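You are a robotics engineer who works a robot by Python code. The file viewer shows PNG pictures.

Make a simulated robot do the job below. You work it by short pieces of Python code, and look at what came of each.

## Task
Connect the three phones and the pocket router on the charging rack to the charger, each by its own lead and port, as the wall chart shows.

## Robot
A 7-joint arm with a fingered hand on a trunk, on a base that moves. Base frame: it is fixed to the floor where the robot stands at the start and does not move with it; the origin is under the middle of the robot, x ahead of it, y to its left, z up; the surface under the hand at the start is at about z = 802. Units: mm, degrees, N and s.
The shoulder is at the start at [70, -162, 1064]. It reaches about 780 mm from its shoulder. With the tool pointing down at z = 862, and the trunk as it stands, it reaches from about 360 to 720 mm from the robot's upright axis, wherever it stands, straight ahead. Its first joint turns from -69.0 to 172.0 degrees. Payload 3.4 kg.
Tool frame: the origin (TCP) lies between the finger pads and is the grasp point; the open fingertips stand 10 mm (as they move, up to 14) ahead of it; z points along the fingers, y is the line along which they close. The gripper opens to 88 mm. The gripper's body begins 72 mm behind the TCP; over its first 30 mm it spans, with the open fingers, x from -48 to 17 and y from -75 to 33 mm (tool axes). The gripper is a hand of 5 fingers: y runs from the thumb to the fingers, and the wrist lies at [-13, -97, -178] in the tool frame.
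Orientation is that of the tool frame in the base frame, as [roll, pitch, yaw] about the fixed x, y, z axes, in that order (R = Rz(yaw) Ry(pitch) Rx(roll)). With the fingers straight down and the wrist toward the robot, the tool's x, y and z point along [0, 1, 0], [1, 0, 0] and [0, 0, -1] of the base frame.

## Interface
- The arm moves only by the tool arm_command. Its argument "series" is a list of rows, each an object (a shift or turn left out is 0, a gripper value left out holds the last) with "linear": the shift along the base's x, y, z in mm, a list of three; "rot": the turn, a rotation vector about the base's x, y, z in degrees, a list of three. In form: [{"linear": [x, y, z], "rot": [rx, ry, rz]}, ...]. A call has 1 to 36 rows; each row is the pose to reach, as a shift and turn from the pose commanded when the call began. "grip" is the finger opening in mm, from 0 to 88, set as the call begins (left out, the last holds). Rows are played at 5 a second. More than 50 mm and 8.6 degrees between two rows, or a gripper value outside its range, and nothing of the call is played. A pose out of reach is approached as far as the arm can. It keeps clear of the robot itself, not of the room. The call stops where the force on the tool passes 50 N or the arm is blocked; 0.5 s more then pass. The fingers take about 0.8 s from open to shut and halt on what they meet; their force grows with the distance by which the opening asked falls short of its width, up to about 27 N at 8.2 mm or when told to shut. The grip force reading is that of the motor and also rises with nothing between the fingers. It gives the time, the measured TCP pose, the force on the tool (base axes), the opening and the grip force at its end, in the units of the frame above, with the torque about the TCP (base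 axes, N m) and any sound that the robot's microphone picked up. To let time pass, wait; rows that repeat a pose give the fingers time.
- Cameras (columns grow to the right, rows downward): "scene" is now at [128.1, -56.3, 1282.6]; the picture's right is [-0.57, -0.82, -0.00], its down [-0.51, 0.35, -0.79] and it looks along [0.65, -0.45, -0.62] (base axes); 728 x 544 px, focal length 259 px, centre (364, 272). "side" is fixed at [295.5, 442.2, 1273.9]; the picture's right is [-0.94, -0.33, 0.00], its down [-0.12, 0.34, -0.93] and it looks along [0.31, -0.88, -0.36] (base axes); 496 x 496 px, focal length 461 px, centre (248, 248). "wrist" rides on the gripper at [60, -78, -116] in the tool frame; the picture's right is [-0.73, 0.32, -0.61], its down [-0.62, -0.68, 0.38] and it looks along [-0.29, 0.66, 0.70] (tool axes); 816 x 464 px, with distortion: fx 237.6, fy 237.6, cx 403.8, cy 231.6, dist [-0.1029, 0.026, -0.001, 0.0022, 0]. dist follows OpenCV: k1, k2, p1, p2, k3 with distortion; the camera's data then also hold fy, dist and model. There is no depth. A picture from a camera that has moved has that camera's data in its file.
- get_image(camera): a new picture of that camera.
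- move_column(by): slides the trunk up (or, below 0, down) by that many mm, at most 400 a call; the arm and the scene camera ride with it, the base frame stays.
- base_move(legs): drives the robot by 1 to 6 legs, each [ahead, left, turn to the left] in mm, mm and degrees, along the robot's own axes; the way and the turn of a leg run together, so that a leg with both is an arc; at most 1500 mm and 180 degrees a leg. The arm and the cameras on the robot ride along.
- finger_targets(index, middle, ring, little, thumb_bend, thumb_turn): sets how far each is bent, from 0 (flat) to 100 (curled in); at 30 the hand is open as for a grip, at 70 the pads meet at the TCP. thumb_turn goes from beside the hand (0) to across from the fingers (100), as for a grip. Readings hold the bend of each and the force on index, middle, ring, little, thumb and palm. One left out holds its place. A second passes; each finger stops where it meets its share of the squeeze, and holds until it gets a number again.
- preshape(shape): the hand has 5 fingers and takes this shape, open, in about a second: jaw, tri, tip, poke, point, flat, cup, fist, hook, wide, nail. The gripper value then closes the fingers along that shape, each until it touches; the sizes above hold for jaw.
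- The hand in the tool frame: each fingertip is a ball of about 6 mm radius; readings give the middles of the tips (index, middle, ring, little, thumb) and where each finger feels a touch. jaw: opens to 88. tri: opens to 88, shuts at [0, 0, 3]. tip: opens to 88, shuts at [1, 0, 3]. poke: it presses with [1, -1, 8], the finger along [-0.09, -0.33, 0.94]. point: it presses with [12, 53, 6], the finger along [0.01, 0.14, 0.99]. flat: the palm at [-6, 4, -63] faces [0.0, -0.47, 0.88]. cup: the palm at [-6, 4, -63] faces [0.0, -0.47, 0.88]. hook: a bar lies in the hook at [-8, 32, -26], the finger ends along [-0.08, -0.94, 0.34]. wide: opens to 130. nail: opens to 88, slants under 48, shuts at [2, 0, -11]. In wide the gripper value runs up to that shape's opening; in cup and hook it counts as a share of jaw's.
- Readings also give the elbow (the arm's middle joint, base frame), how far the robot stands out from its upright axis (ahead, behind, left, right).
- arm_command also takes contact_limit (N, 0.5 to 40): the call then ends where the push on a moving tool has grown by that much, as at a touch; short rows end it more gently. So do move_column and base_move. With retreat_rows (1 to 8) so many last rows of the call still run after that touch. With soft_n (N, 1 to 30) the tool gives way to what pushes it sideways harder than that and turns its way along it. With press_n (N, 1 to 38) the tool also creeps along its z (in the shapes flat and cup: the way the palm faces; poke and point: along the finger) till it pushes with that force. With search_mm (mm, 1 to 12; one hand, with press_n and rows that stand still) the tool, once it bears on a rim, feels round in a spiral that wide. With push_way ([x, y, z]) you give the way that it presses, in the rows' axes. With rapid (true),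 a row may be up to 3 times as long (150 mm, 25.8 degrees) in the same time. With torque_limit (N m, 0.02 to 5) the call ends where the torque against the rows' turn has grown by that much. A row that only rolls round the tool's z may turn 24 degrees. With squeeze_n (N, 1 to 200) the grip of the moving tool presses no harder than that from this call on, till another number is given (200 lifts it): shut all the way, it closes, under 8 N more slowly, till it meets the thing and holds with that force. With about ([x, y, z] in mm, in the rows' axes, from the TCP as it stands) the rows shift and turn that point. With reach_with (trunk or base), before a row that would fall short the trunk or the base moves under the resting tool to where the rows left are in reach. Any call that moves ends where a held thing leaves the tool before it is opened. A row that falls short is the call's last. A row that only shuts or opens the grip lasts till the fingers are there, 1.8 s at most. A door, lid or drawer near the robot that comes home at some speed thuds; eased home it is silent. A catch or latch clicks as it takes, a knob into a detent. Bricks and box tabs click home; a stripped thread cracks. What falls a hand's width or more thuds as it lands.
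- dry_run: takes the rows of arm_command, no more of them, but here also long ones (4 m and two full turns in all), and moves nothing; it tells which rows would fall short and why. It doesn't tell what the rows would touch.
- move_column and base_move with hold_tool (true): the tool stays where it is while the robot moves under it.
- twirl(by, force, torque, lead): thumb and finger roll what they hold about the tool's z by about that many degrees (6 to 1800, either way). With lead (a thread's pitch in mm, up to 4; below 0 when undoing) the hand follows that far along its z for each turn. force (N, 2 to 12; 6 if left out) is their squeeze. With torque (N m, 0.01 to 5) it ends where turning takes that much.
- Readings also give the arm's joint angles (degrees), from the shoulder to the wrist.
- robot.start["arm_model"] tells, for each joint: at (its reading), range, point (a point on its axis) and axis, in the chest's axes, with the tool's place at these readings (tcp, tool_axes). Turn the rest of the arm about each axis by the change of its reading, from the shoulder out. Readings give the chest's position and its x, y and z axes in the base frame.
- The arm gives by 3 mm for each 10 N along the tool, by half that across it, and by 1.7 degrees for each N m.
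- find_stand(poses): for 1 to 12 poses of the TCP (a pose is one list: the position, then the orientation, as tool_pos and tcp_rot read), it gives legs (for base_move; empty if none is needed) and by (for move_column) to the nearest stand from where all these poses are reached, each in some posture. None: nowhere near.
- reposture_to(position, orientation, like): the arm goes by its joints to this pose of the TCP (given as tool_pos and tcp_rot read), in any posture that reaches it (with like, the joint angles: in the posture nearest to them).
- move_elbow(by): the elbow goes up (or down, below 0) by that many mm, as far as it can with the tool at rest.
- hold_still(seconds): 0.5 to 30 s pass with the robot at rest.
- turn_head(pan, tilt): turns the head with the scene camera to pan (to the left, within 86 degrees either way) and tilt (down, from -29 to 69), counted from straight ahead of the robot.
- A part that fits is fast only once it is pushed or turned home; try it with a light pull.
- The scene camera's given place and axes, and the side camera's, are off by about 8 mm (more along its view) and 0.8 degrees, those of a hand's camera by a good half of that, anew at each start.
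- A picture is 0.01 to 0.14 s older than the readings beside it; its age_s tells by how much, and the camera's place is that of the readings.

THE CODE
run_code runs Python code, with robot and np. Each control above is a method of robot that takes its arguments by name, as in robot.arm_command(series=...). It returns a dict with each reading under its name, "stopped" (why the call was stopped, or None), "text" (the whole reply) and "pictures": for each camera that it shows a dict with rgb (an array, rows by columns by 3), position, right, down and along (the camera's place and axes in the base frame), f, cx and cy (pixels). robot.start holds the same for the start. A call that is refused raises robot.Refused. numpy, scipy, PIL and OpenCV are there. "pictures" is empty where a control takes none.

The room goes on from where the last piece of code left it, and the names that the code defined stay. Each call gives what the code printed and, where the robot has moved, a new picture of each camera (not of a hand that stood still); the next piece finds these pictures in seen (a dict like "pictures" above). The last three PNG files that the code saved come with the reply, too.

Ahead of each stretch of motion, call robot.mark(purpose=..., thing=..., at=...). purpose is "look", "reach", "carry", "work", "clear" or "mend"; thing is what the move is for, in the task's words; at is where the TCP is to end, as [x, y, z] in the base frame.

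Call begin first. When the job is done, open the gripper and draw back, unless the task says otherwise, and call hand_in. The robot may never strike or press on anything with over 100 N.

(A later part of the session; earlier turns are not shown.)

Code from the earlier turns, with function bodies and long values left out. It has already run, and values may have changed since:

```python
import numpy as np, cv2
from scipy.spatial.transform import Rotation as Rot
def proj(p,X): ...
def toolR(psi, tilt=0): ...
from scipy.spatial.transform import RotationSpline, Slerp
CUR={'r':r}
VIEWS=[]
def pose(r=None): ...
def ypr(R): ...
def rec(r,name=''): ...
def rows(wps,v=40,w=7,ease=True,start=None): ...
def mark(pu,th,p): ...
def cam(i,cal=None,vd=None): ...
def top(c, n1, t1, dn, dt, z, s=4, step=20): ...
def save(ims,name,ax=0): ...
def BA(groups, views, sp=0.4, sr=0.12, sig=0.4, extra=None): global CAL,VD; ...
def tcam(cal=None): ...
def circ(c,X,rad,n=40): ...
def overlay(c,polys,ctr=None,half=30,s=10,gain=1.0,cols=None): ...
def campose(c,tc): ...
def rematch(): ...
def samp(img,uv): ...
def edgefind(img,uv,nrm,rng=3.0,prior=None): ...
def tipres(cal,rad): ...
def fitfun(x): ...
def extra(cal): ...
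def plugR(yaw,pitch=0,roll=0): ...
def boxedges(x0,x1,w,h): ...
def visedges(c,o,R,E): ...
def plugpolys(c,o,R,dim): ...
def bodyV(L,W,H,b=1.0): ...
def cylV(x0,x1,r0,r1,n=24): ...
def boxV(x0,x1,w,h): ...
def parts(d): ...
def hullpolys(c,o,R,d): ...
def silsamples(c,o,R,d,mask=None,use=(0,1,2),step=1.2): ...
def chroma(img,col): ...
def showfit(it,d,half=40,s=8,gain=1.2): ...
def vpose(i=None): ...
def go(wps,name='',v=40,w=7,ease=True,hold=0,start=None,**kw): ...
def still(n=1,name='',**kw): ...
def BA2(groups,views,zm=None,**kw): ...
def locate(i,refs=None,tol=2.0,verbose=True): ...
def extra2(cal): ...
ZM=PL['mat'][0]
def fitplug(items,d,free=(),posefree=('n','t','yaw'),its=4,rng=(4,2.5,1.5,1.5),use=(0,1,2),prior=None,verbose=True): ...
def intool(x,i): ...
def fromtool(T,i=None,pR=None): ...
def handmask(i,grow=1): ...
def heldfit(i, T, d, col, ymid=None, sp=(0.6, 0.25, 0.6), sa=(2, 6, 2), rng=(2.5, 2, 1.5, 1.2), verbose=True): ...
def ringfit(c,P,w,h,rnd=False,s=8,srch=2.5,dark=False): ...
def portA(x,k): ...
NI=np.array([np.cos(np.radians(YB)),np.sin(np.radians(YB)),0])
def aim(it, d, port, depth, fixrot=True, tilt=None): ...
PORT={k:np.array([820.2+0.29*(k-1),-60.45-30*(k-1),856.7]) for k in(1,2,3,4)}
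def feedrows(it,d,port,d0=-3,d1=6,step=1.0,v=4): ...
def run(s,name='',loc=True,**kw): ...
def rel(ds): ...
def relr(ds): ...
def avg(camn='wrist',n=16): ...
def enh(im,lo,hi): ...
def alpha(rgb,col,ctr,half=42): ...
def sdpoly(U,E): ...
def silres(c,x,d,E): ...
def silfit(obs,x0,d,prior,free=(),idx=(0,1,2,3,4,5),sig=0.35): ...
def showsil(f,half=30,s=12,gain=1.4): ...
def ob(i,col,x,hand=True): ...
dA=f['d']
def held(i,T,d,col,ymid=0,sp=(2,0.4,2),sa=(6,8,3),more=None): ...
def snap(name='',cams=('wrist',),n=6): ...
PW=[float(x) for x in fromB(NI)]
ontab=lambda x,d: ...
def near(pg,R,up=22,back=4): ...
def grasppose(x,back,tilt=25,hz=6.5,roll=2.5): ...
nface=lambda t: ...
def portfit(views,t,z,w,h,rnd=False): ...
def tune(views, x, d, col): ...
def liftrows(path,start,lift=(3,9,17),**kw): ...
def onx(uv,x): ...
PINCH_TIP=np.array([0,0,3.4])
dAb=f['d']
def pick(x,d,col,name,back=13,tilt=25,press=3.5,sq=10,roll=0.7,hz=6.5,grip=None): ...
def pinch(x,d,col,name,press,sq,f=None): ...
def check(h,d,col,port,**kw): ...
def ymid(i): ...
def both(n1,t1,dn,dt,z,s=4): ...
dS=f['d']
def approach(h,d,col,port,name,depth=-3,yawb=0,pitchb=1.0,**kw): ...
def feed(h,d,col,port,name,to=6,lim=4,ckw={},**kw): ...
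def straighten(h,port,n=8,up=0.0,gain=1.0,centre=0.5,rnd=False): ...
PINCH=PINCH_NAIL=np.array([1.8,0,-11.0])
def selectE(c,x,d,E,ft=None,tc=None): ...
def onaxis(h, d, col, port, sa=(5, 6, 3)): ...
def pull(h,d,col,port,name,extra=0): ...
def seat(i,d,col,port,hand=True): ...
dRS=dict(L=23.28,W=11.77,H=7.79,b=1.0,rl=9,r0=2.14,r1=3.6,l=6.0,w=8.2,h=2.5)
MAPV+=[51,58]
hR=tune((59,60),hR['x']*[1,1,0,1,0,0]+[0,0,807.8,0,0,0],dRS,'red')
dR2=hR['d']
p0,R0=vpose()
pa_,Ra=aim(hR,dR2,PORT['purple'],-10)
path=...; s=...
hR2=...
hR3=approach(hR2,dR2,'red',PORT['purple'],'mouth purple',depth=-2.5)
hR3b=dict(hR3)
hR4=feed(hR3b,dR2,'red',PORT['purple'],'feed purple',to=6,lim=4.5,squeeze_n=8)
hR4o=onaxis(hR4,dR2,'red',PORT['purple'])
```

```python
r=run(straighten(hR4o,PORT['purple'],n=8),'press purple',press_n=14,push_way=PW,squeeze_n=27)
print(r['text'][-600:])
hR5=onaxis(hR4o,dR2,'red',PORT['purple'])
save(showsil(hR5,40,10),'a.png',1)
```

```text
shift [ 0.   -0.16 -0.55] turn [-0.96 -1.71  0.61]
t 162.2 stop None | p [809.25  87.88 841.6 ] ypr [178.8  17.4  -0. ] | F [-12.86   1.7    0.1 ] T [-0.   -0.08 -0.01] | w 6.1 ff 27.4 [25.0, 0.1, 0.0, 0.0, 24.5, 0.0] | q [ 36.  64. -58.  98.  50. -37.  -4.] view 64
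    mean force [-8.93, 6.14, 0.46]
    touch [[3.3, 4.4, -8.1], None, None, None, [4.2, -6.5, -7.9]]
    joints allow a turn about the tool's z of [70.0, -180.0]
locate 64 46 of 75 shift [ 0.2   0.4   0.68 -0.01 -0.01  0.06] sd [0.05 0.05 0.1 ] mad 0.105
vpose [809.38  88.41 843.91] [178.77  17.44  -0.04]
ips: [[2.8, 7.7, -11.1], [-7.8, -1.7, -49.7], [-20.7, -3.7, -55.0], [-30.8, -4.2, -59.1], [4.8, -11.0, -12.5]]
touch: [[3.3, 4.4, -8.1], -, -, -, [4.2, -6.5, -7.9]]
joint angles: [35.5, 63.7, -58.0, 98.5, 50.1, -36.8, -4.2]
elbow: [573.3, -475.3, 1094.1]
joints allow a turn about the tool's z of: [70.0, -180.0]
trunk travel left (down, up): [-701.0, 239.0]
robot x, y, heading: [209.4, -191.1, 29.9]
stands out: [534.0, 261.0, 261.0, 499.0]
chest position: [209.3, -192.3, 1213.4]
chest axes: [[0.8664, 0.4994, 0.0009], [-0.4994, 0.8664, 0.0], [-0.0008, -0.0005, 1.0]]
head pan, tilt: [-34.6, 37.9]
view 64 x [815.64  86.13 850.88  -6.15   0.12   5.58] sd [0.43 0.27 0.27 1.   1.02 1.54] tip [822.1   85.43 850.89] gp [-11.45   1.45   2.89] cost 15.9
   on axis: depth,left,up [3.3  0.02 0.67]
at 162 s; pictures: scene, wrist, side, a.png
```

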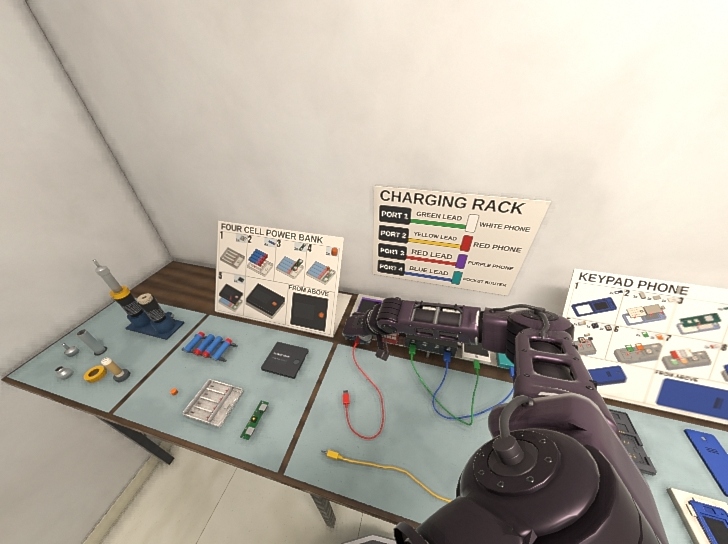

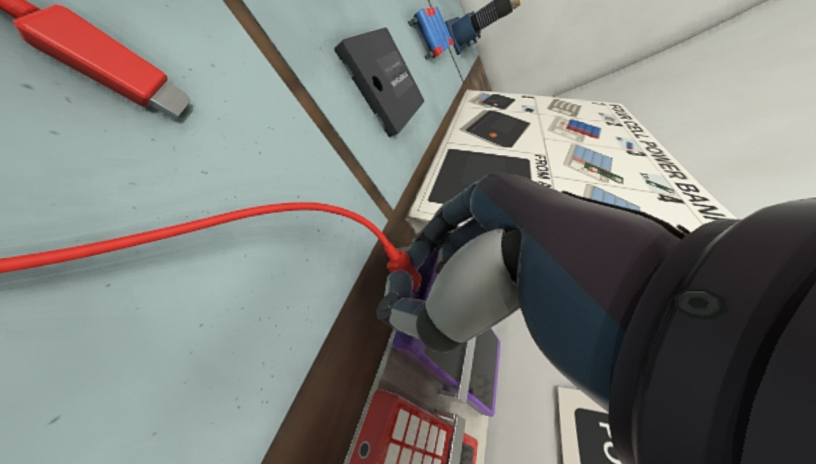

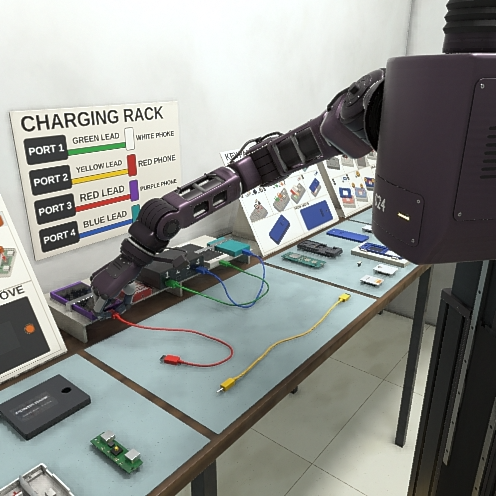

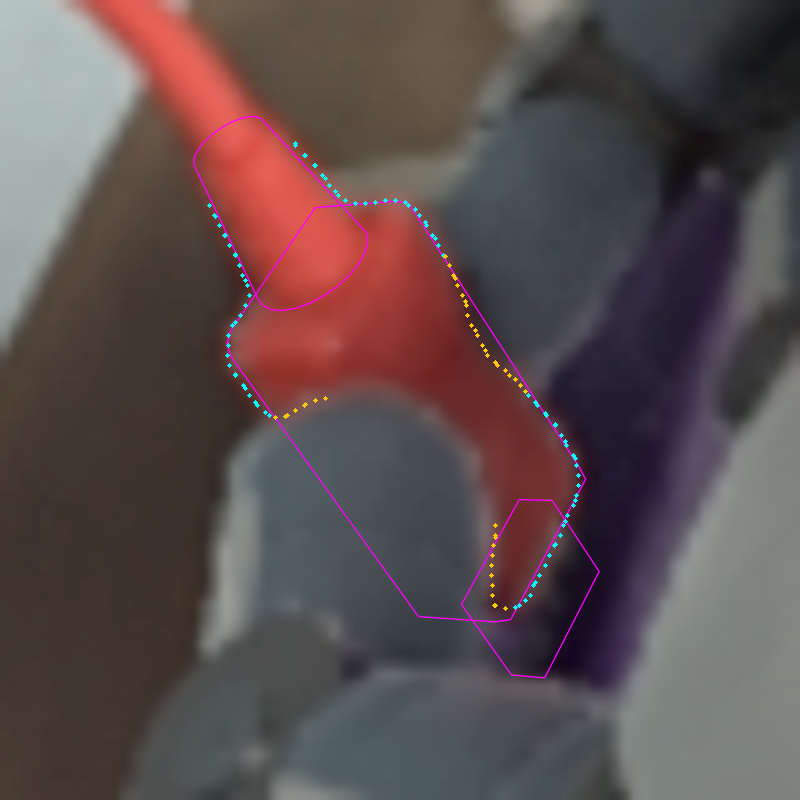

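```python
r=run(straighten(hR5,PORT['purple'],n=7,gain=0.8),'press purple 2',press_n=14,push_way=PW,squeeze_n=27)
print([l for l in r['text'].split('\n') if 'heard' in l or 'sound' in l])
hR6=onaxis(hR5,dR2,'red',PORT['purple'])
save(showsil(hR6,40,10),'a.png',1)
```

```text
shift [ 0.02 -1.85 -0.37] turn [-2.23  0.21  5.36]
t 164.0 stop None | p [810.76  85.77 842.3 ] ypr [185.   17.1   2.6] | F [-14.36   2.33   2.7 ] T [-0.04 -0.11 -0.01] | w 5.5 ff 27.1 [27.5, 0.0, 0.0, 0.1, 25.4, 0.0] | q [ 39.  64. -61.  96.  60. -37. -16.] view 65
    mean force [-9.85, 6.39, 1.1]
    touch [[1.1, 5.5, -7.4], None, None, None, [2.6, -7.5, -7.9]]
    joints allow a turn about the tool's z of [80.0, -170.0]
    heard snap
locate 65 50 of 94 shift [ 0.72 -0.07  0.88 -0.04 -0.01  0.04] sd [0.05 0.05 0.11] mad 0.0975
vpose [812.49  86.46 843.24] [185.01  17.2    2.58]
['heard: snap']
view 65 x [818.93  85.44 850.78   1.03   0.88   2.08] sd [0.39 0.27 0.26 0.92 1.03 1.52] tip [825.43  85.55 850.88] gp [-11.38   1.39   2.56] cost 11.5
   on axis: depth,left,up [6.63 0.11 0.65]
at 164 s; pictures: scene, wrist, side, a.png
```

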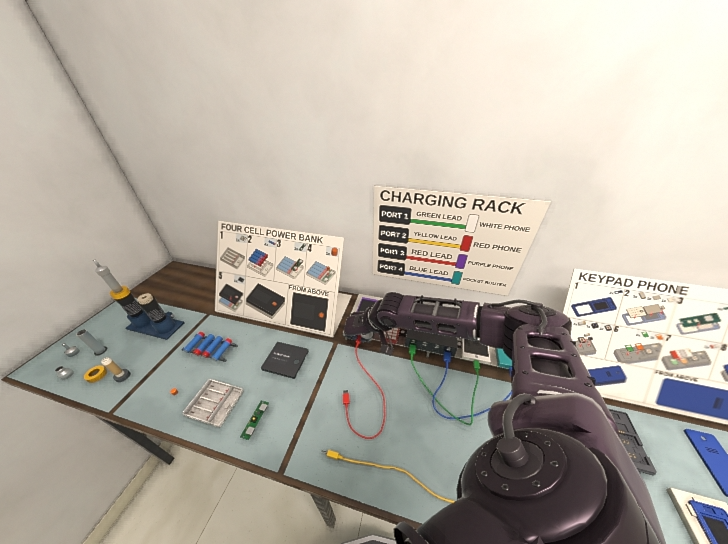

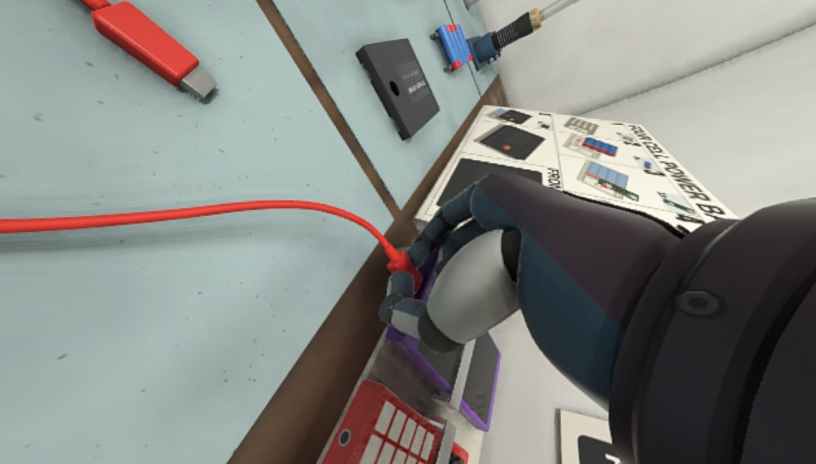

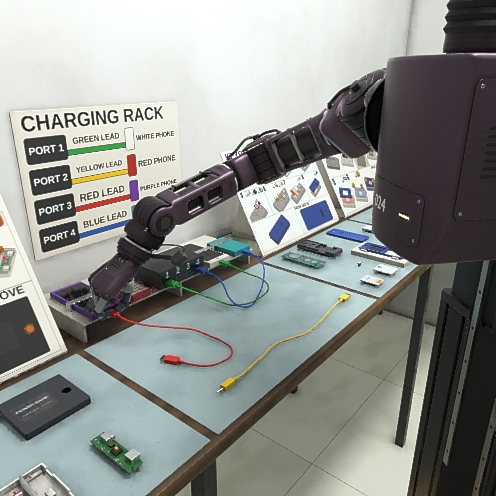

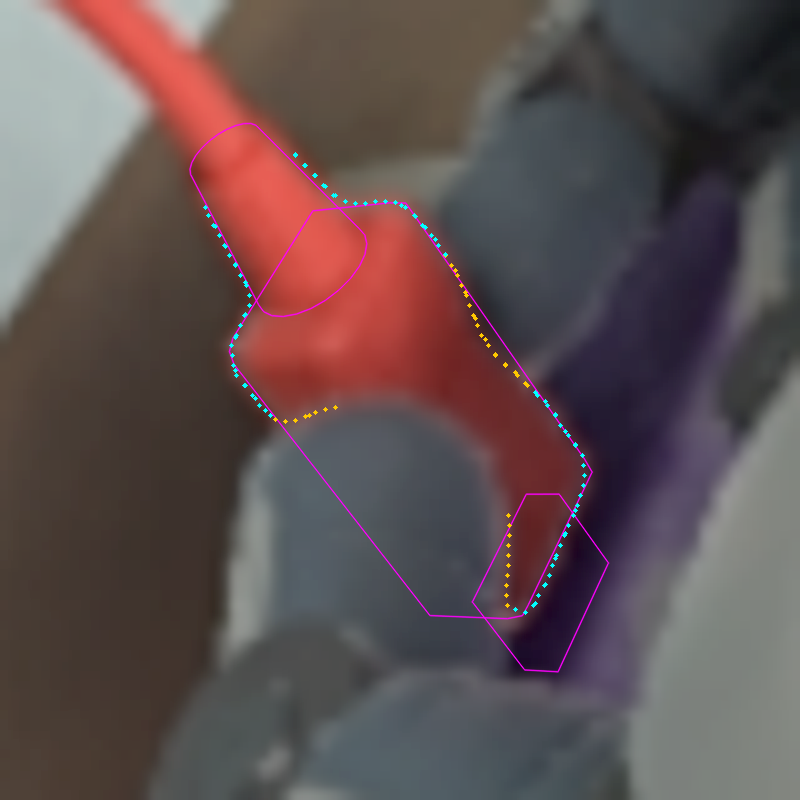

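```python
hR7=pull(hR6,dR2,'red',PORT['purple'],'pull purple',extra=-0.5)
save(showsil(hR7,40,10),'a.png',1)
print(dA,dAb,dS)
```

```text
t 165.0 stop None | p [809.95  85.37 842.2 ] ypr [184.8  17.2   2.6] | F [-1.6   2.93  0.4 ] T [ 0.   -0.01 -0.08] | w 4.8 ff 26.7 [26.3, 0.0, 0.0, 0.0, 24.0, 0.1] | q [ 38.  64. -60.  97.  58. -37. -14.] view 66
    touch [[1.6, 4.9, -8.4], None, None, None, [1.1, -6.5, -7.7]]
    joints allow a turn about the tool's z of [120.0, -180.0]
locate 66 48 of 87 shift [ 0.4  -0.18  0.77  0.02 -0.01 -0.  ] sd [0.05 0.05 0.11] mad 0.125
vpose [810.62  85.63 842.98] [184.76  17.35   2.56]
view 66 x [818.61  85.24 850.81   3.12   0.96   1.58] sd [0.39 0.27 0.26 0.85 0.98 1.48] tip [825.1   85.59 850.92] gp [-12.93   1.24   2.3 ] cost 13.4
   on axis: depth,left,up [6.3  0.16 0.7 ]
{'L': np.float64(23.4387041561271), 'W': np.float64(15.756988589803422), 'H': np.float64(8.845195357908768), 'b': np.float64(1.0284615347578572), 'rl': 9, 'r0': np.float64(2.416066970498738), 'r1': np.float64(3.675250984735104), 'l': np.float64(8.634941698766626), 'w': np.float64(12.009319888350706), 'h': 4.5} {'L': np.float64(23.03606392813333), 'W': np.float64(15.03438765815115), 'H': np.float64(8.687234640493983), 'b': np.float64(1.0284615347578572), 'rl': 9, 'r0': np.float64(2.058849501833105), 'r1': np.float64(3.502772701791503), 'l': np.float64(8.634941698766626), 'w': np.float64(12.009319888350706), 'h': 4.5} {'L': np.float64(23.1593864567381), 'W': np.float64(9.372502719984968), 'H': np.float64(10.4586036489199), 'b': 1.0, 'rl': 9, 'r0': np.float64(1.9702255569614693), 'r1': np.float64(3.577188285683659), 'l': 8.5, 'w': 5, 'h': 5, 'round': True}
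at 165 s; pictures: scene, wrist, side, a.png
```

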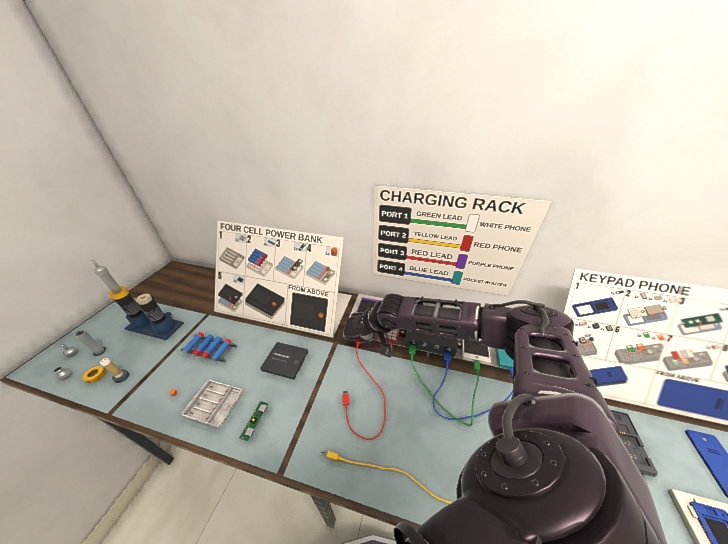

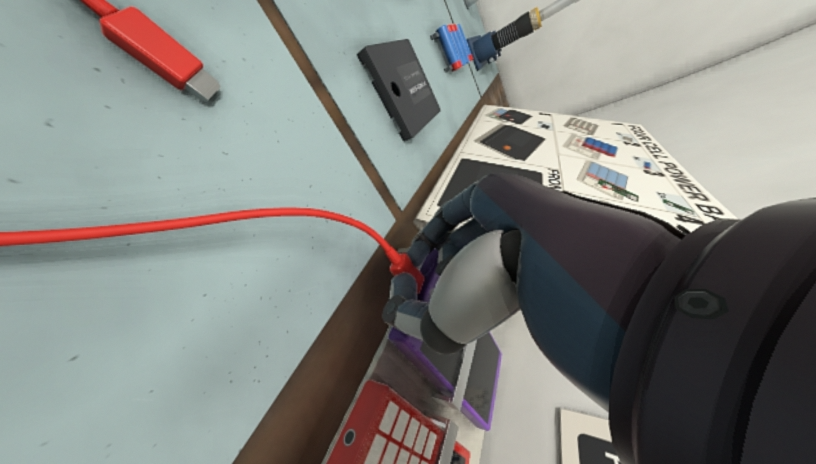

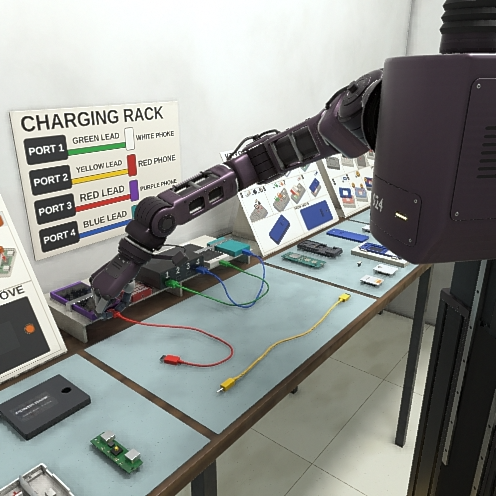

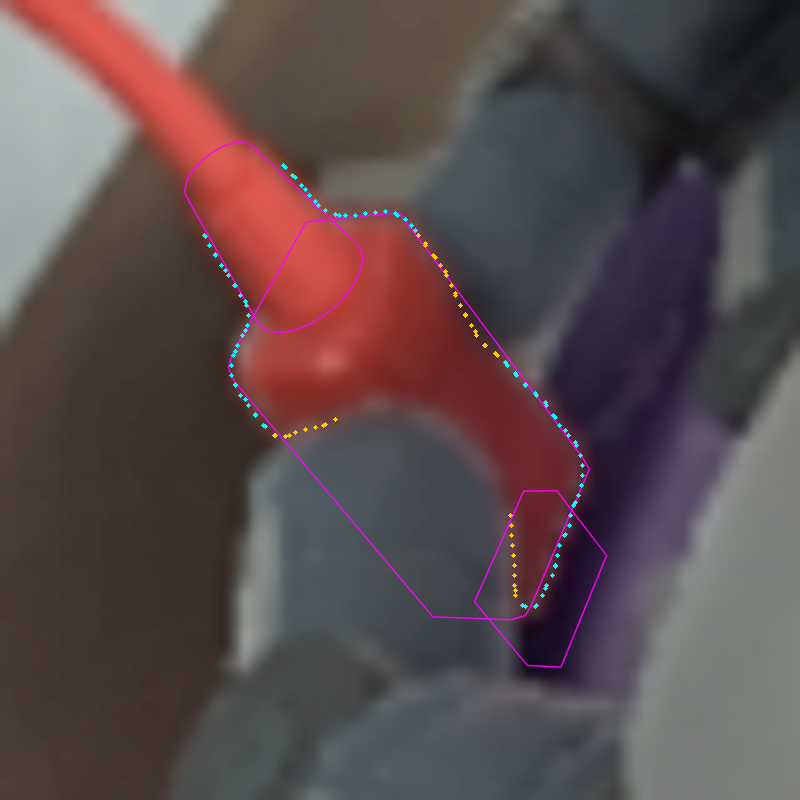

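```python
r=run(rel([-NI*1.5+[0,0.5,0],-NI*3.2+[0,1,0],-NI*3.2+[0,1,0]]),'pull purple 2'); hR8=onaxis(hR7,dR2,'red',PORT['purple'])
ims=[top(cam(j),720,120,110,110,ZM+8,s=4) for j in (60,61,62,63,64,67)]
save(ims,'a.png',3)
```

```text
t 165.8 stop None | p [806.2   84.85 841.1 ] ypr [184.7  17.4   2.6] | F [3.   0.24 0.6 ] T [ 0.01  0.04 -0.07] | w 4.2 ff 27.0 [23.3, 0.1, 0.1, 0.0, 24.2, 0.0] | q [ 38.  64. -60.  98.  56. -38. -13.] view 67
    touch [[0.7, 5.1, -8.0], None, None, None, [-1.2, -7.1, -8.9]]
    joints allow a turn about the tool's z of [120.0, -180.0]
locate 67 48 of 79 shift [ 0.75  0.5   0.31 -0.    0.01  0.03] sd [0.05 0.05 0.11] mad 0.1225
vpose [808.39  85.3  842.1 ] [184.64  17.36   2.65]
view 67 x [818.36  85.28 850.69   5.15   3.3   -1.73] sd [0.42 0.27 0.26 0.88 1.09 1.58] tip [824.82  85.87 851.06] gp [-14.82   1.39   2.27] cost 17.5
   on axis: depth,left,up [6.03 0.43 0.84]
Traceback (most recent call last):
  File "code84", line 3, in <module>
    save(ims,'a.png',3)
    ~~~~^^^^^^^^^^^^^^^
  File "code15", line 33, in save
    def save(ims,name,ax=0): Image.fromarray(np.concatenate(ims,ax)).save(name)
                                             ~~~~~~~~~~~~~~^^^^^^^^
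numpy.exceptions.AxisError: axis 3 is out of bounds for array of dimension 3
at 166 s; pictures: scene, wrist, side
```

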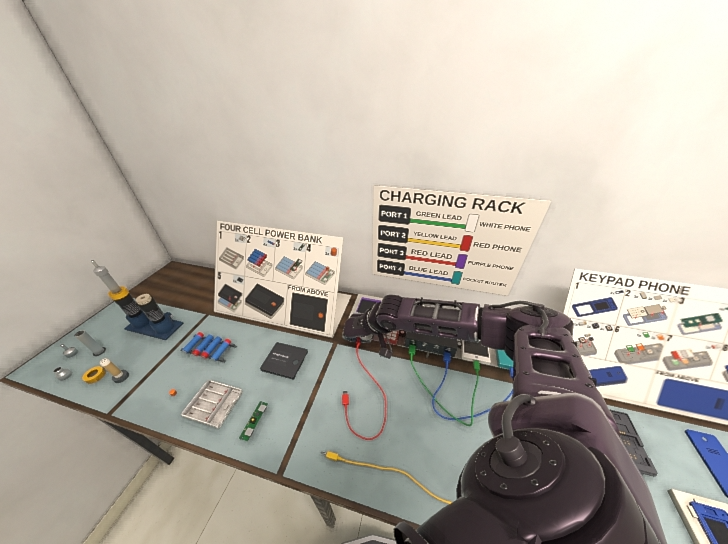

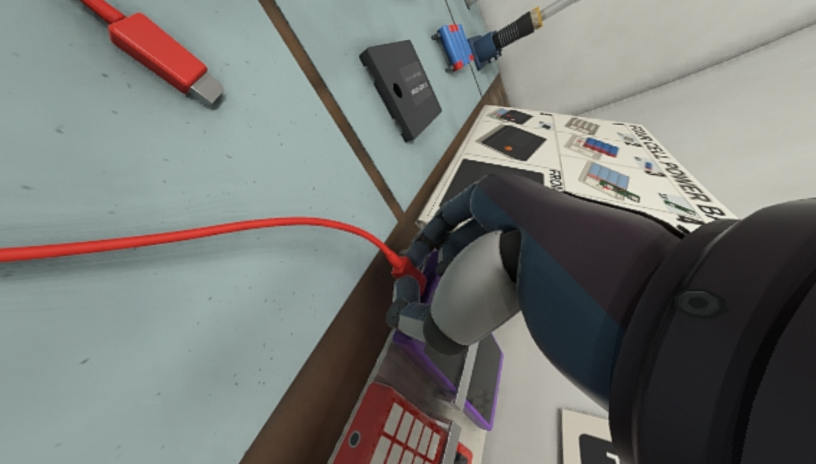

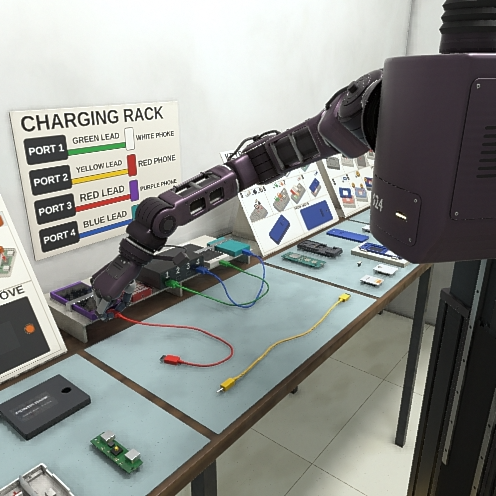

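```python
ims=[top(cam(j),720,120,110,110,ZM+8,s=4) for j in (60,61,62,63,64,67)]
save([np.concatenate(ims[:3],1),np.concatenate(ims[3:],1)],'a.png',0)
for j in (60,61,62,67): print(j,vpose(j)[0],cam(j)['position'])
```

```text
60 [ 663.03 -313.68  801.22] [ 580.4  -227.76  884.91]
61 [792.94  84.01 843.34] [699.81   9.18 926.66]
62 [798.44  86.99 842.78] [709.53  14.49 932.51]
67 [808.39  85.3  842.1 ] [724.99   8.86 933.85]
at 166 s; pictures: a.png
```

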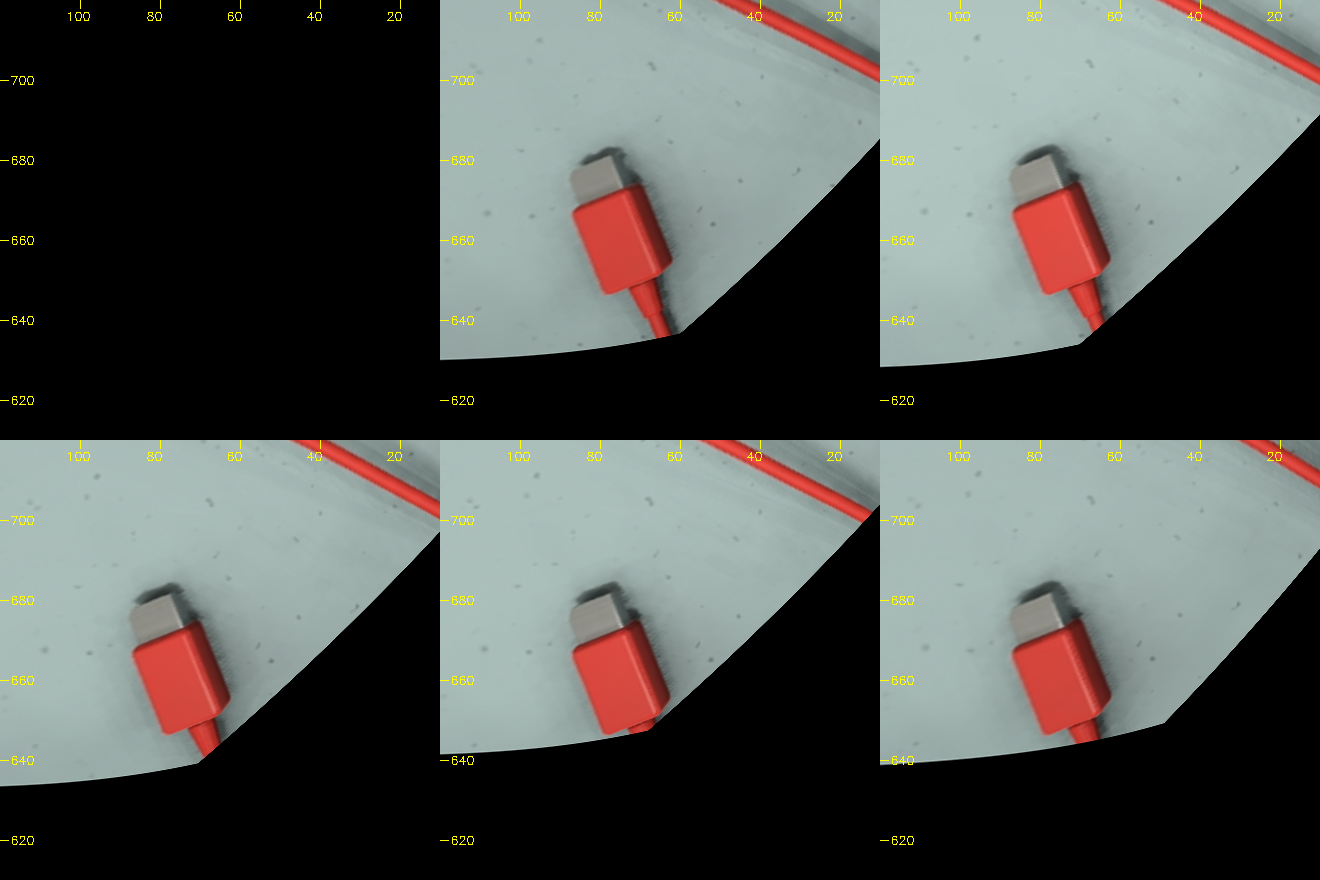

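```python
x0=np.array([671,77,ZM+4.3,22,0,0])
fRA=silfit([ob(j,'red',x0) for j in (61,62,63,66,67)],x0,dAb,ontab,free=('L','W','H','r0','r1'),idx=(0,1,2,3))
print(fRA['x'],{k:round(float(fRA['d'][k]),2) for k in('L','W','H','r0','r1')},fRA['cost'])
save(showsil(fRA,75,4)[:4],'a.png',1)
c=cam(67); u=proj(c,[[678,80,808]])[0]
im=cv2.resize(np.clip(c['rgb'],0,255).astype(np.uint8)[int(u[1])-35:int(u[1])+35,int(u[0])-35:int(u[0])+35],None,fx=10,fy=10,interpolation=cv2.INTER_CUBIC); save([im],'b.png')
```

```text
[671.16  71.42 809.39  -5.87   0.     0.  ] {'L': 22.26, 'W': 13.74, 'H': 10.96, 'r0': 0.0, 'r1': 0.28} 506.4260792129046
at 166 s; pictures: b.png
```

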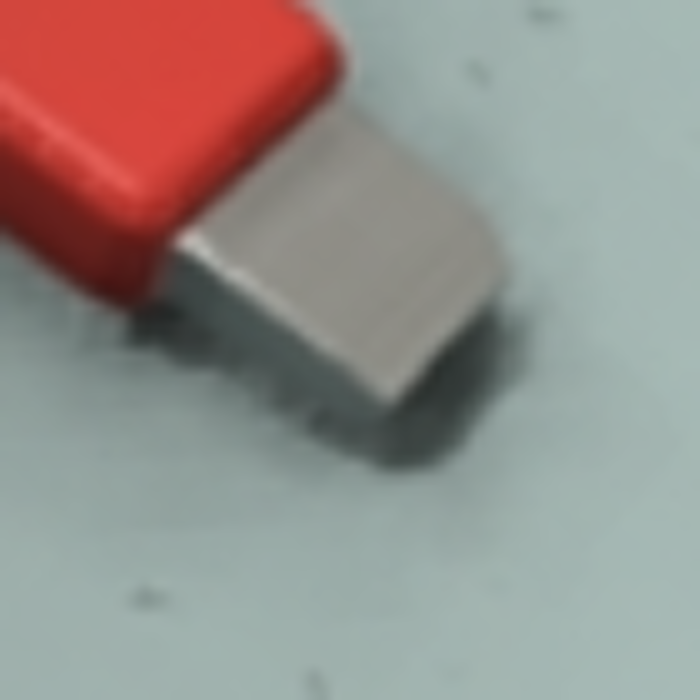

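```python
def obw(i,col,x,half=100):
    c=cam(i); return (c,alpha(c['rgb'],col,proj(c,x[:3]+plugR(*x[3:])@[-13,0,0])[0],half=half),None)
fRA=silfit([obw(j,'red',x0) for j in (61,62,63,66,67)],x0,dAb,ontab,free=('L','W','H','r0','r1'),idx=(0,1,2,3))
print(fRA['x'],{k:round(float(fRA['d'][k]),2) for k in('L','W','H','r0','r1')},fRA['cost'])
f1=silfit([obw(61,'red',x0)],fRA['x'],fRA['d'],ontab,idx=(0,1,2,3)); print(f1['x'],f1['cost'])
save(showsil(f1,85,6),'a.png',1)
print(PINCH_TIP,PINCH_NAIL)
c=tcam(); print(c['position'])
for nm in ('scene','side'):
    try: print(seen[nm].keys())
    except Exception as e: print(e)
```

```text
[669.89  80.64 808.17  21.96   0.     0.  ] {'L': 23.11, 'W': 15.59, 'H': 8.33, 'r0': 2.21, 'r1': 3.32} 182.71355048513192
[670.04  80.69 808.13  22.02   0.     0.  ] 33.58295319056349
[0.  0.  3.4] [  1.8   0.  -11. ]
[  57.87  -74.64 -110.88]
dict_keys(['position', 'right', 'down', 'along', 'f', 'cx', 'cy', 'age_s', 'rgb'])
dict_keys(['position', 'right', 'down', 'along', 'f', 'cx', 'cy', 'age_s', 'rgb'])
at 166 s; pictures: a.png
```

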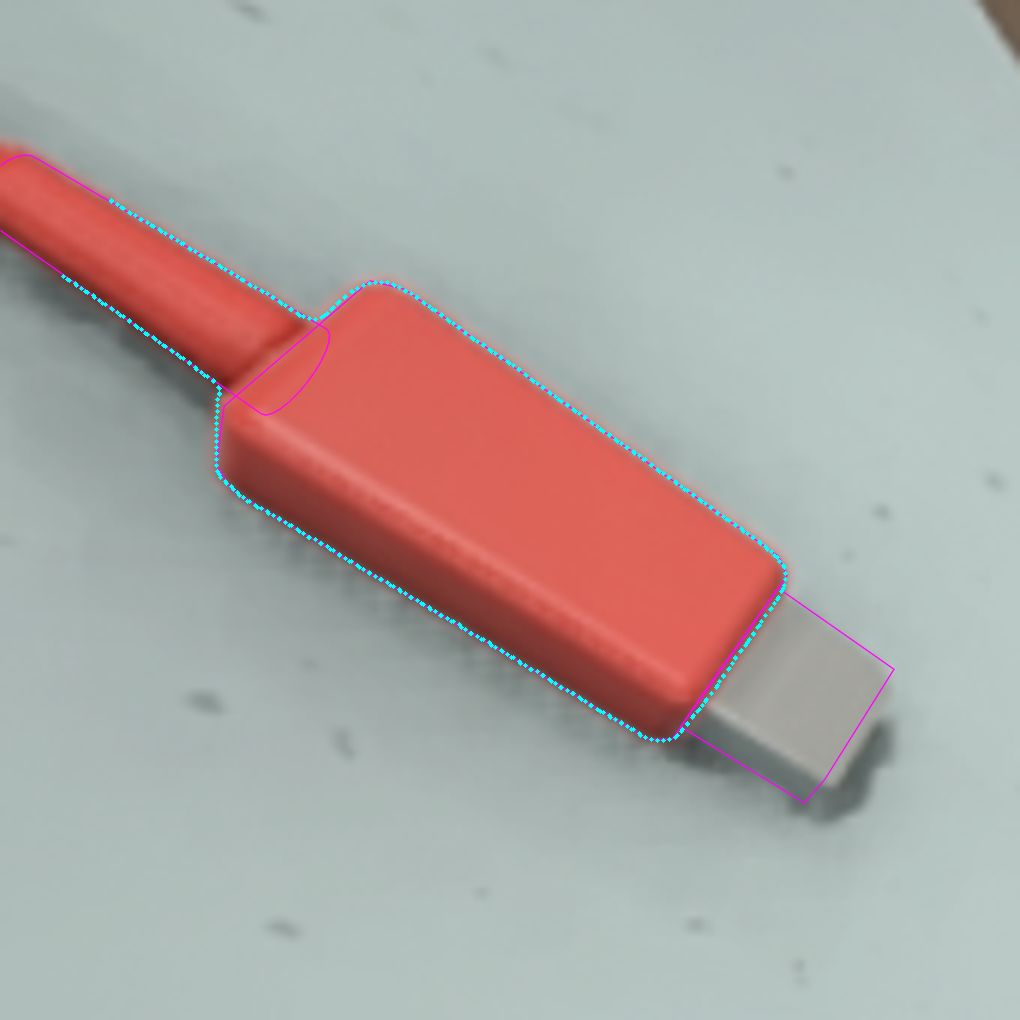

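```python
dRA=fRA['d']; xRA=fRA['x']
PINCH=PINCH_TIP
pg,Rg=grasppose(xRA,13,22,roll=0.7); print(pg,ypr(Rg))
p0,R0=pose(); pa=near(pg,Rg,up=45,back=-6)
path=[(p0+[-22,0,26],R0),(np.array([720,80,870.]),Slerp([0,1],Rot.from_matrix([R0,Rg]))(0.6).as_matrix()),(pa,Rg)]
s=rel([[0,0,0],[0,0,0]])+liftrows(path,(p0,R0),lift=(4,11,18),v=32,w=6)
d=robot.dry_run(series=s); print(d['text'][:500]); print(len(s))
d=robot.dry_run(series=rows([(pg,Rg)],v=100,w=20)); print(d['text'][:500])
pp,Rp=PORT[3]+[-25,0,0],toolR(180.5,-22)
d=robot.dry_run(series=rows([(pg,Rg),(pg+[0,0,80],Rg),(pp+[-40,0,40],Rp),(pp,Rp)],v=60,w=20)); print(d['text'][:500])
```

```text
[656.66  75.26 813.56] [201.67  22.    -0.75]
every row is in reach
fingertips at the last pose, as now bent (base frame): [[641.0, -145.0, 867.0], [636.0, -156.0, 907.0], [647.0, -157.0, 918.0], [655.0, -157.0, 925.0], [644.0, -164.0, 870.0]]
12
every row is in reach
fingertips at the last pose, as now bent (base frame): [[636.0, -145.0, 822.0], [631.0, -156.0, 862.0], [641.0, -157.0, 873.0], [649.0, -158.0, 880.0], [638.0, -164.0, 825.0]]
every row is in reach
fingertips at the last pose, as now bent (base frame): [[703.0, -375.0, 865.0], [694.0, -382.0, 905.0], [704.0, -387.0, 916.0], [711.0, -391.0, 924.0], [698.0, -393.0, 868.0]]
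at 166 s; pictures: scene, wrist, side
```

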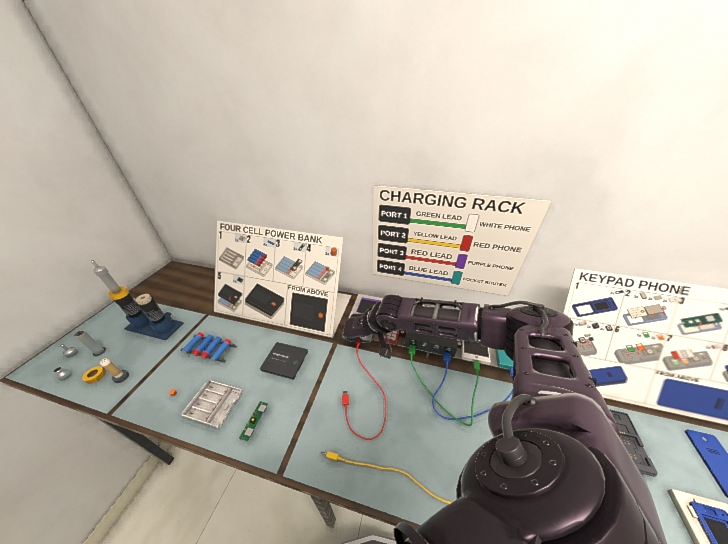

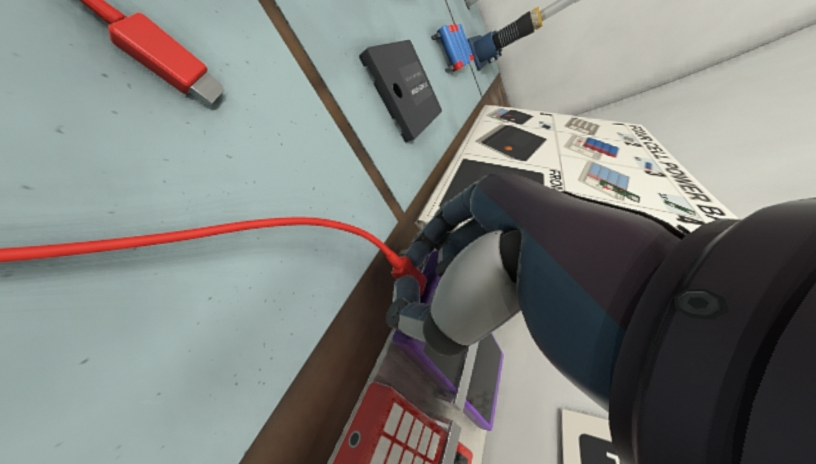

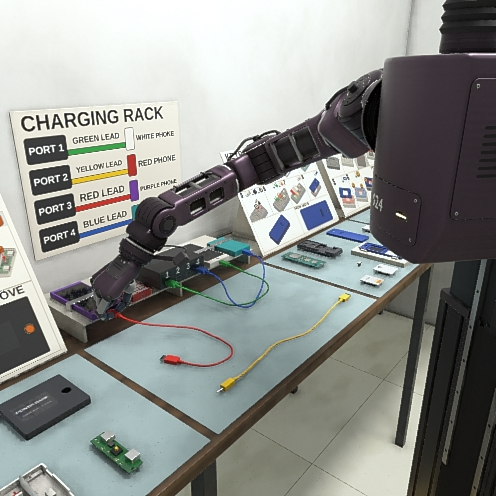

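```python
mark('clear','red lead: small plug in the purple phone',p0+[-22,0,26])
s=rel([[0,0,0],[0,0,0]])+liftrows(path,(p0,R0),lift=(4,11,18),v=32,w=6)
r=run(s,'to red A',grip=24,contact_limit=None) if False else run(s,'to red A',grip=24)
i=len(VIEWS)-1
fp=seat(i,dR2,'red',PORT['purple'],hand=False)
mark('reach','red lead: big plug',pg)
rec(robot.preshape(shape='tip'),'tip')
p1,R1=pose()
r=run(rows([(near(pg,Rg,up=20,back=0),Rg)],v=9,w=3,ease=False),'above red A',grip=24); print(r['fingertips'])
i=len(VIEWS)-1
f=silfit([ob(i,'red',xRA)],xRA,dRA,ontab,idx=(0,1,2,3)); print(f['x'],f['cost'])
save(showsil(f,40,10),'a.png',1)
```

```text
t 169.3 stop None | p [661.34  77.89 858.2 ] ypr [201.5  22.2  -1. ] | F [ 0.29 -0.21  1.  ] T [-0.02  0.    0.04] | w 24.9 ff 0.1 [0.1, 0.1, 0.0, 0.0, 0.1, 0.0] | q [ 26.  69. -60. 126.  33. -39.  -1.] view 68
    joints allow a turn about the tool's z of [120.0, -190.0]
locate 68 35 of 87 shift [ 0.78 -0.01  0.99  0.01 -0.11 -0.04] sd [0.09 0.06 0.1 ] mad 0.1225
vpose [663.47  78.8  860.23] [201.59  22.31  -0.98]
seat [818.23  85.48 850.55   5.04   3.19   2.7 ] gap 0.5706294735473079 cost 11.6
t 171.4 stop None | p [655.51  73.74 833.7 ] ypr [201.9  22.   -0.6] | F [0.15 0.16 0.4 ] T [0.02 0.01 0.  ] | w 26.4 ff 8.5 [0.1, 0.1, 0.0, 0.0, 0.0, 0.1] | q [ 23.  66. -61. 124.  28. -37.  -0.] view 69
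    joints allow a turn about the tool's z of [130.0, -180.0]
locate 69 29 of 77 shift [ 1.27  0.59  1.67 -0.02  0.02 -0.02] sd [0.07 0.05 0.09] mad 0.135
vpose [657.14  75.87 835.59] [201.86  21.97  -0.46]
[[0.9, 13.9, 2.0], [-8.3, -3.3, -40.0], [-21.4, -4.8, -46.8], [-29.5, -6.8, -53.8], [0.3, -15.5, 1.7]]
[670.28  80.83 808.08  21.27   0.     0.  ] 4.58013202202036
at 171 s; pictures: scene, wrist, side, a.png
```

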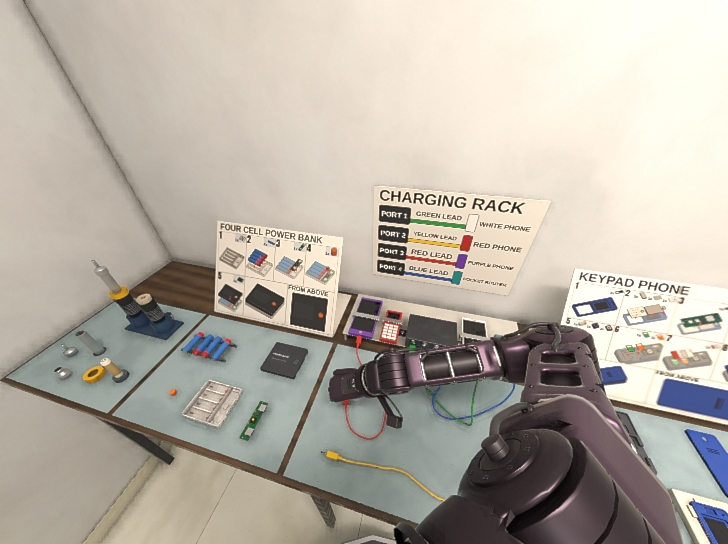

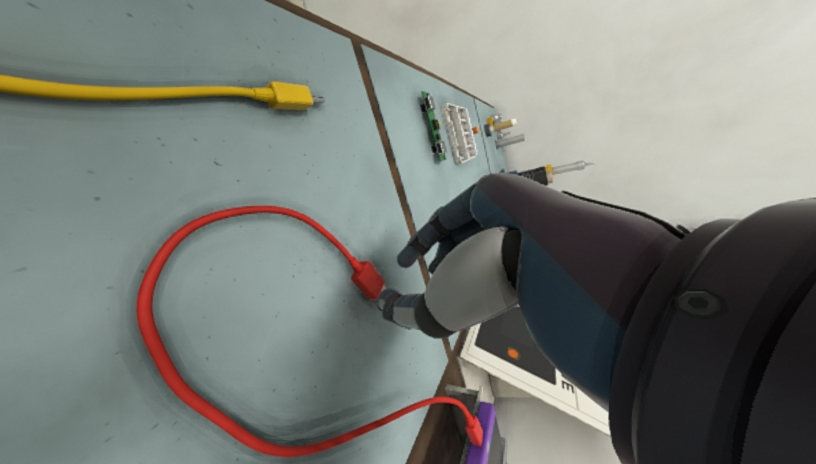

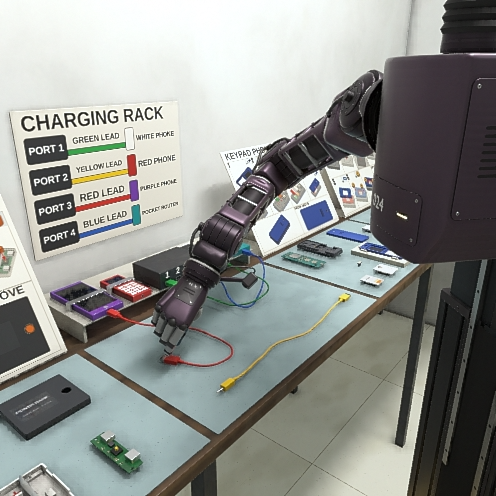

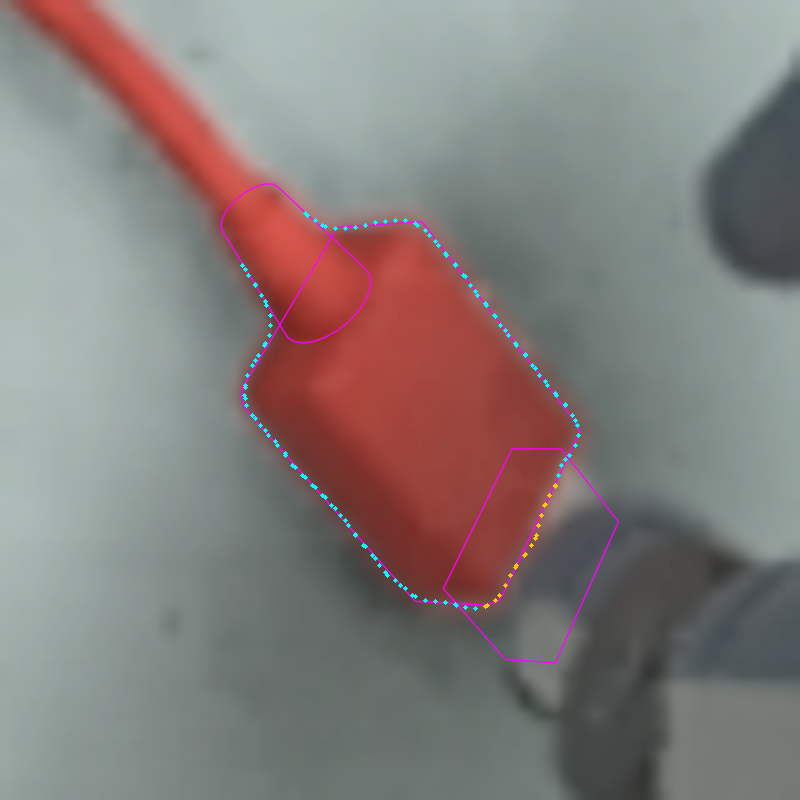

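```python
for j,v in enumerate(VIEWS):
    r=v.get('r')
    if r and j>8: print(j,v.get('name'),r.get('opening'),r['fingertips'][0],r['fingertips'][4])
print(CUR['r']['text'][:900])
```

```text
9 feed port1 None [-0.3, 9.9, 3.9] [1.2, -13.3, 2.6]
10 push port1 None [1.1, 11.1, 4.1] [1.6, -11.2, 2.8]
11 push port1 b None [1.1, 11.1, 4.1] [0.9, -11.3, 1.9]
12 press port1 None [1.3, 9.8, 3.7] [0.9, -11.3, 1.9]
13 pull port1 None [-0.5, 10.3, 4.0] [-1.9, -11.1, 2.0]
14 pre greenS None [-0.4, 17.3, 2.9] [-0.5, -18.4, 1.4]
15 down greenS None [-0.7, 17.0, 4.1] [-0.5, -18.4, 1.4]
16 pinch greenS None [2.3, 2.0, 1.8] [-2.7, -8.9, 0.4]
17 reopen greenS None [-0.2, 17.6, 3.5] [-1.2, -18.3, 1.5]
18 down greenS None [-0.1, 15.2, 3.2] [0.2, -17.8, 3.2]
19 touch greenS None [0.5, 15.9, 3.6] [-1.4, -15.7, 3.6]
20 pinch greenS None [0.7, 8.3, 2.5] [-2.7, -11.8, 1.7]
21 pre white None [1.1, 4.8, 4.0] [0.3, -6.6, 2.6]
22 nail open None [1.0, 19.4, -10.3] [0.6, -20.6, -11.2]
23 pre blueA None [-0.3, 18.6, 4.0] [0.0, -18.3, 3.2]
24 down blueA None [-0.3, 18.6, 4.0] [-1.3, -18.5, 1.7]
25 pinch blueA None [0.1, 10.1, 3.5] [0.4, -14.4, 2.4]
26 pre port4 None [0.5, 11.6, 3.7] [0.4, -14.4, 2.4]
27 mouth port4 None [1.0, 10.3, 3.8] [0.4, -14.4, 2.4]
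28 feed port4 None [2.1, 8.7, 3.2] [-0.6, -13.9, 1.6]
29 press port4 None [0.6, 8.8, 3.6] [1.0, -11.6, 2.2]
30 search port4 None [1.2, 7.5, 2.9] [0.2, -13.1, 2.1]
31 home port4 None [1.2, 7.5, 2.9] [1.1, -14.4, 2.4]
32 pull port4 None [1.2, 7.5, 2.9] [-3.3, -14.5, 2.2]
33 reseat port4 None [1.2, 7.5, 2.9] [1.0, -14.0, 1.7]
34 release port4 None [-0.6, 16.7, 2.6] [0.9, -18.6, 1.7]
35 pre blueS None [-0.4, 16.0, 4.0] [-0.1, -16.2, 2.6]
36 down blueS None [-0.4, 16.0, 4.0] [0.1, -16.0, 2.4]
37 pinch blueS None [0.6, 7.7, 4.3] [-0.5, -10.0, 2.4]
38 pre router None [0.6, 7.7, 4.3] [-0.5, -10.0, 2.4]
39 mouth router None [0.6, 7.7, 4.3] [-0.5, -10.0, 2.4]
40 feed router None [2.3, 7.3, 4.2] [-1.0, -9.8, 2.4]
41 press router None [2.3, 7.3, 4.2] [0.9, -8.0, 2.4]
42 home router None [0.8, 8.3, 4.4] [0.9, -8.0, 2.4]
43 home router 2 None [1.5, 6.7, 3.2] [0.9, -8.0, 2.4]
44 pull router None [0.9, 7.3, 2.4] [-1.5, -8.6, 1.9]
45 pull router 2 None [0.7, 7.2, 3.6] [-2.4, -9.0, 1.8]
46 release router None [-0.5, 19.1, 4.1] [0.5, -18.6, 2.1]
47 off router None [0.6, 18.3, 3.7] [0.5, -18.6, 2.1]
48 pre greenS2 None [1.4, 13.9, -11.6] [2.4, -14.4, -10.5]
49 down greenS nail None [1.8, 15.3, -11.3] [0.9, -16.4, -12.9]
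50 pinch greenS nail None [2.9, 9.2, -11.0] [1.9, -13.1, -13.3]
51 pre white None [3.0, 8.9, -10.5] [2.1, -12.9, -11.7]
52 mouth white None [3.0, 8.9, -10.5] [2.1, -12.9, -11.7]
53 feed white None [2.8, 7.8, -10.2] [2.8, -13.1, -11.1]
54 press white None [2.8, 7.8, -10.2] [3.9, -12.4, -11.4]
55 press white 2 None [2.8, 7.8, -10.2] [3.9, -12.4, -11.4]
56 pull white None [3.4, 8.0, -9.3] [1.3, -12.4, -11.3]
57 release white None [2.4, 16.5, -10.9] [1.8, -17.5, -11.3]
58 pre redS None [2.4, 16.5, -10.9] [1.8, -17.5, -11.3]
59 down redS None [1.7, 16.9, -10.2] [1.0, -16.5, -10.9]
60 pinch redS None [2.8, 10.1, -9.8] [2.2, -13.1, -10.7]
61 pre purple None [3.1, 8.8, -10.0] [2.3, -13.4, -12.4]
62 mouth purple None [3.1, 8.8, -10.0] [2.3, -13.4, -12.4]
63 feed purple None [2.8, 7.7, -11.1] [2.3, -12.8, -12.0]
64 press purple None [2.8, 7.7, -11.1] [4.8, -11.0, -12.5]
65 press purple 2 None [2.8, 7.7, -11.1] [4.8, -11.0, -12.5]
66 pull purple None [3.0, 9.1, -9.6] [3.2, -11.2, -12.5]
67 pull purple 2 None [2.8, 7.9, -9.6] [0.5, -10.8, -11.3]
68 to red A None [2.5, 17.8, -10.7] [1.4, -18.7, -12.6]
69 above red A None [0.9, 13.9, 2.0] [0.3, -15.5, 1.7]
time: 171.4
tool_pos: [641.2, -154.9, 833.7]
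tcp_rot: [179.4, 22.0, -178.1]
ft_force: [0.2, 0.1, 0.4]
torque: [0.02, 0.0, 0.0]
gripper_width: 26.4
finger_force: 8.5
shape: tip
bend: [63.0, 93.0, 96.0, 97.0, 59.0, 100.0]
finger forces: [0.1, 0.1, 0.0, 0.0, 0.0, 0.1]
fingertips: [[0.9, 13.9, 2.0], [-8.3, -3.3, -40.0], [-21.4, -4.8, -46.8], [-29.5, -6.8, -53.8], [0.3, -15.5, 1.7]]
joint angles: [22.9, 66.5, -60.6, 124.1, 28.4, -37.2, -0.3]
elbow: [545.1, -499.8, 1085.2]
joints allow a turn about the tool's z of: [130.0, -180.0]
trunk travel left (down, up): [-701.0, 239.0]
robot x, y, heading: [209.5, -191.1, 29.9]
stands out: [428.0, 261.0, 261.0, 508.0]
chest position: [212.1, -192.7, 1213.4]
chest axes: [[0.8664, 0.4993, -0.0001], [-0.4993, 0.8664, 0.002], [0.0011, -0.0017, 1.0]]
head pan, tilt: [-34.6, 37.9]
at 171 s; pictures: none, as the robot has not moved
```

```python
g=robot.get_image(camera='wrist'); print(g['text'][:700]); im=g['pictures']['wrist']['rgb']
tc=tcam()
def tipov(im,fts):
    a=cv2.resize(im[220:340,350:470],None,fx=7,fy=7,interpolation=cv2.INTER_CUBIC)
    for ft,colr in fts:
        for k in (0,4):
            P=proj(tc,circ(tc,np.array(ft[k],float),6.0)); cv2.polylines(a,[((P-[350,220])*7).astype(np.int32)],True,colr,1)
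    return a
save([tipov(im,[(VIEWS[69]['r']['fingertips'],(255,0,255)),(VIEWS[23]['r']['fingertips'],(0,255,0))]),tipov(VIEWS[23]['pics']['wrist']['rgb'],[(VIEWS[23]['r']['fingertips'],(0,255,0))])],'a.png',1)
```

```text
taken
at 171 s; pictures: a.png
```

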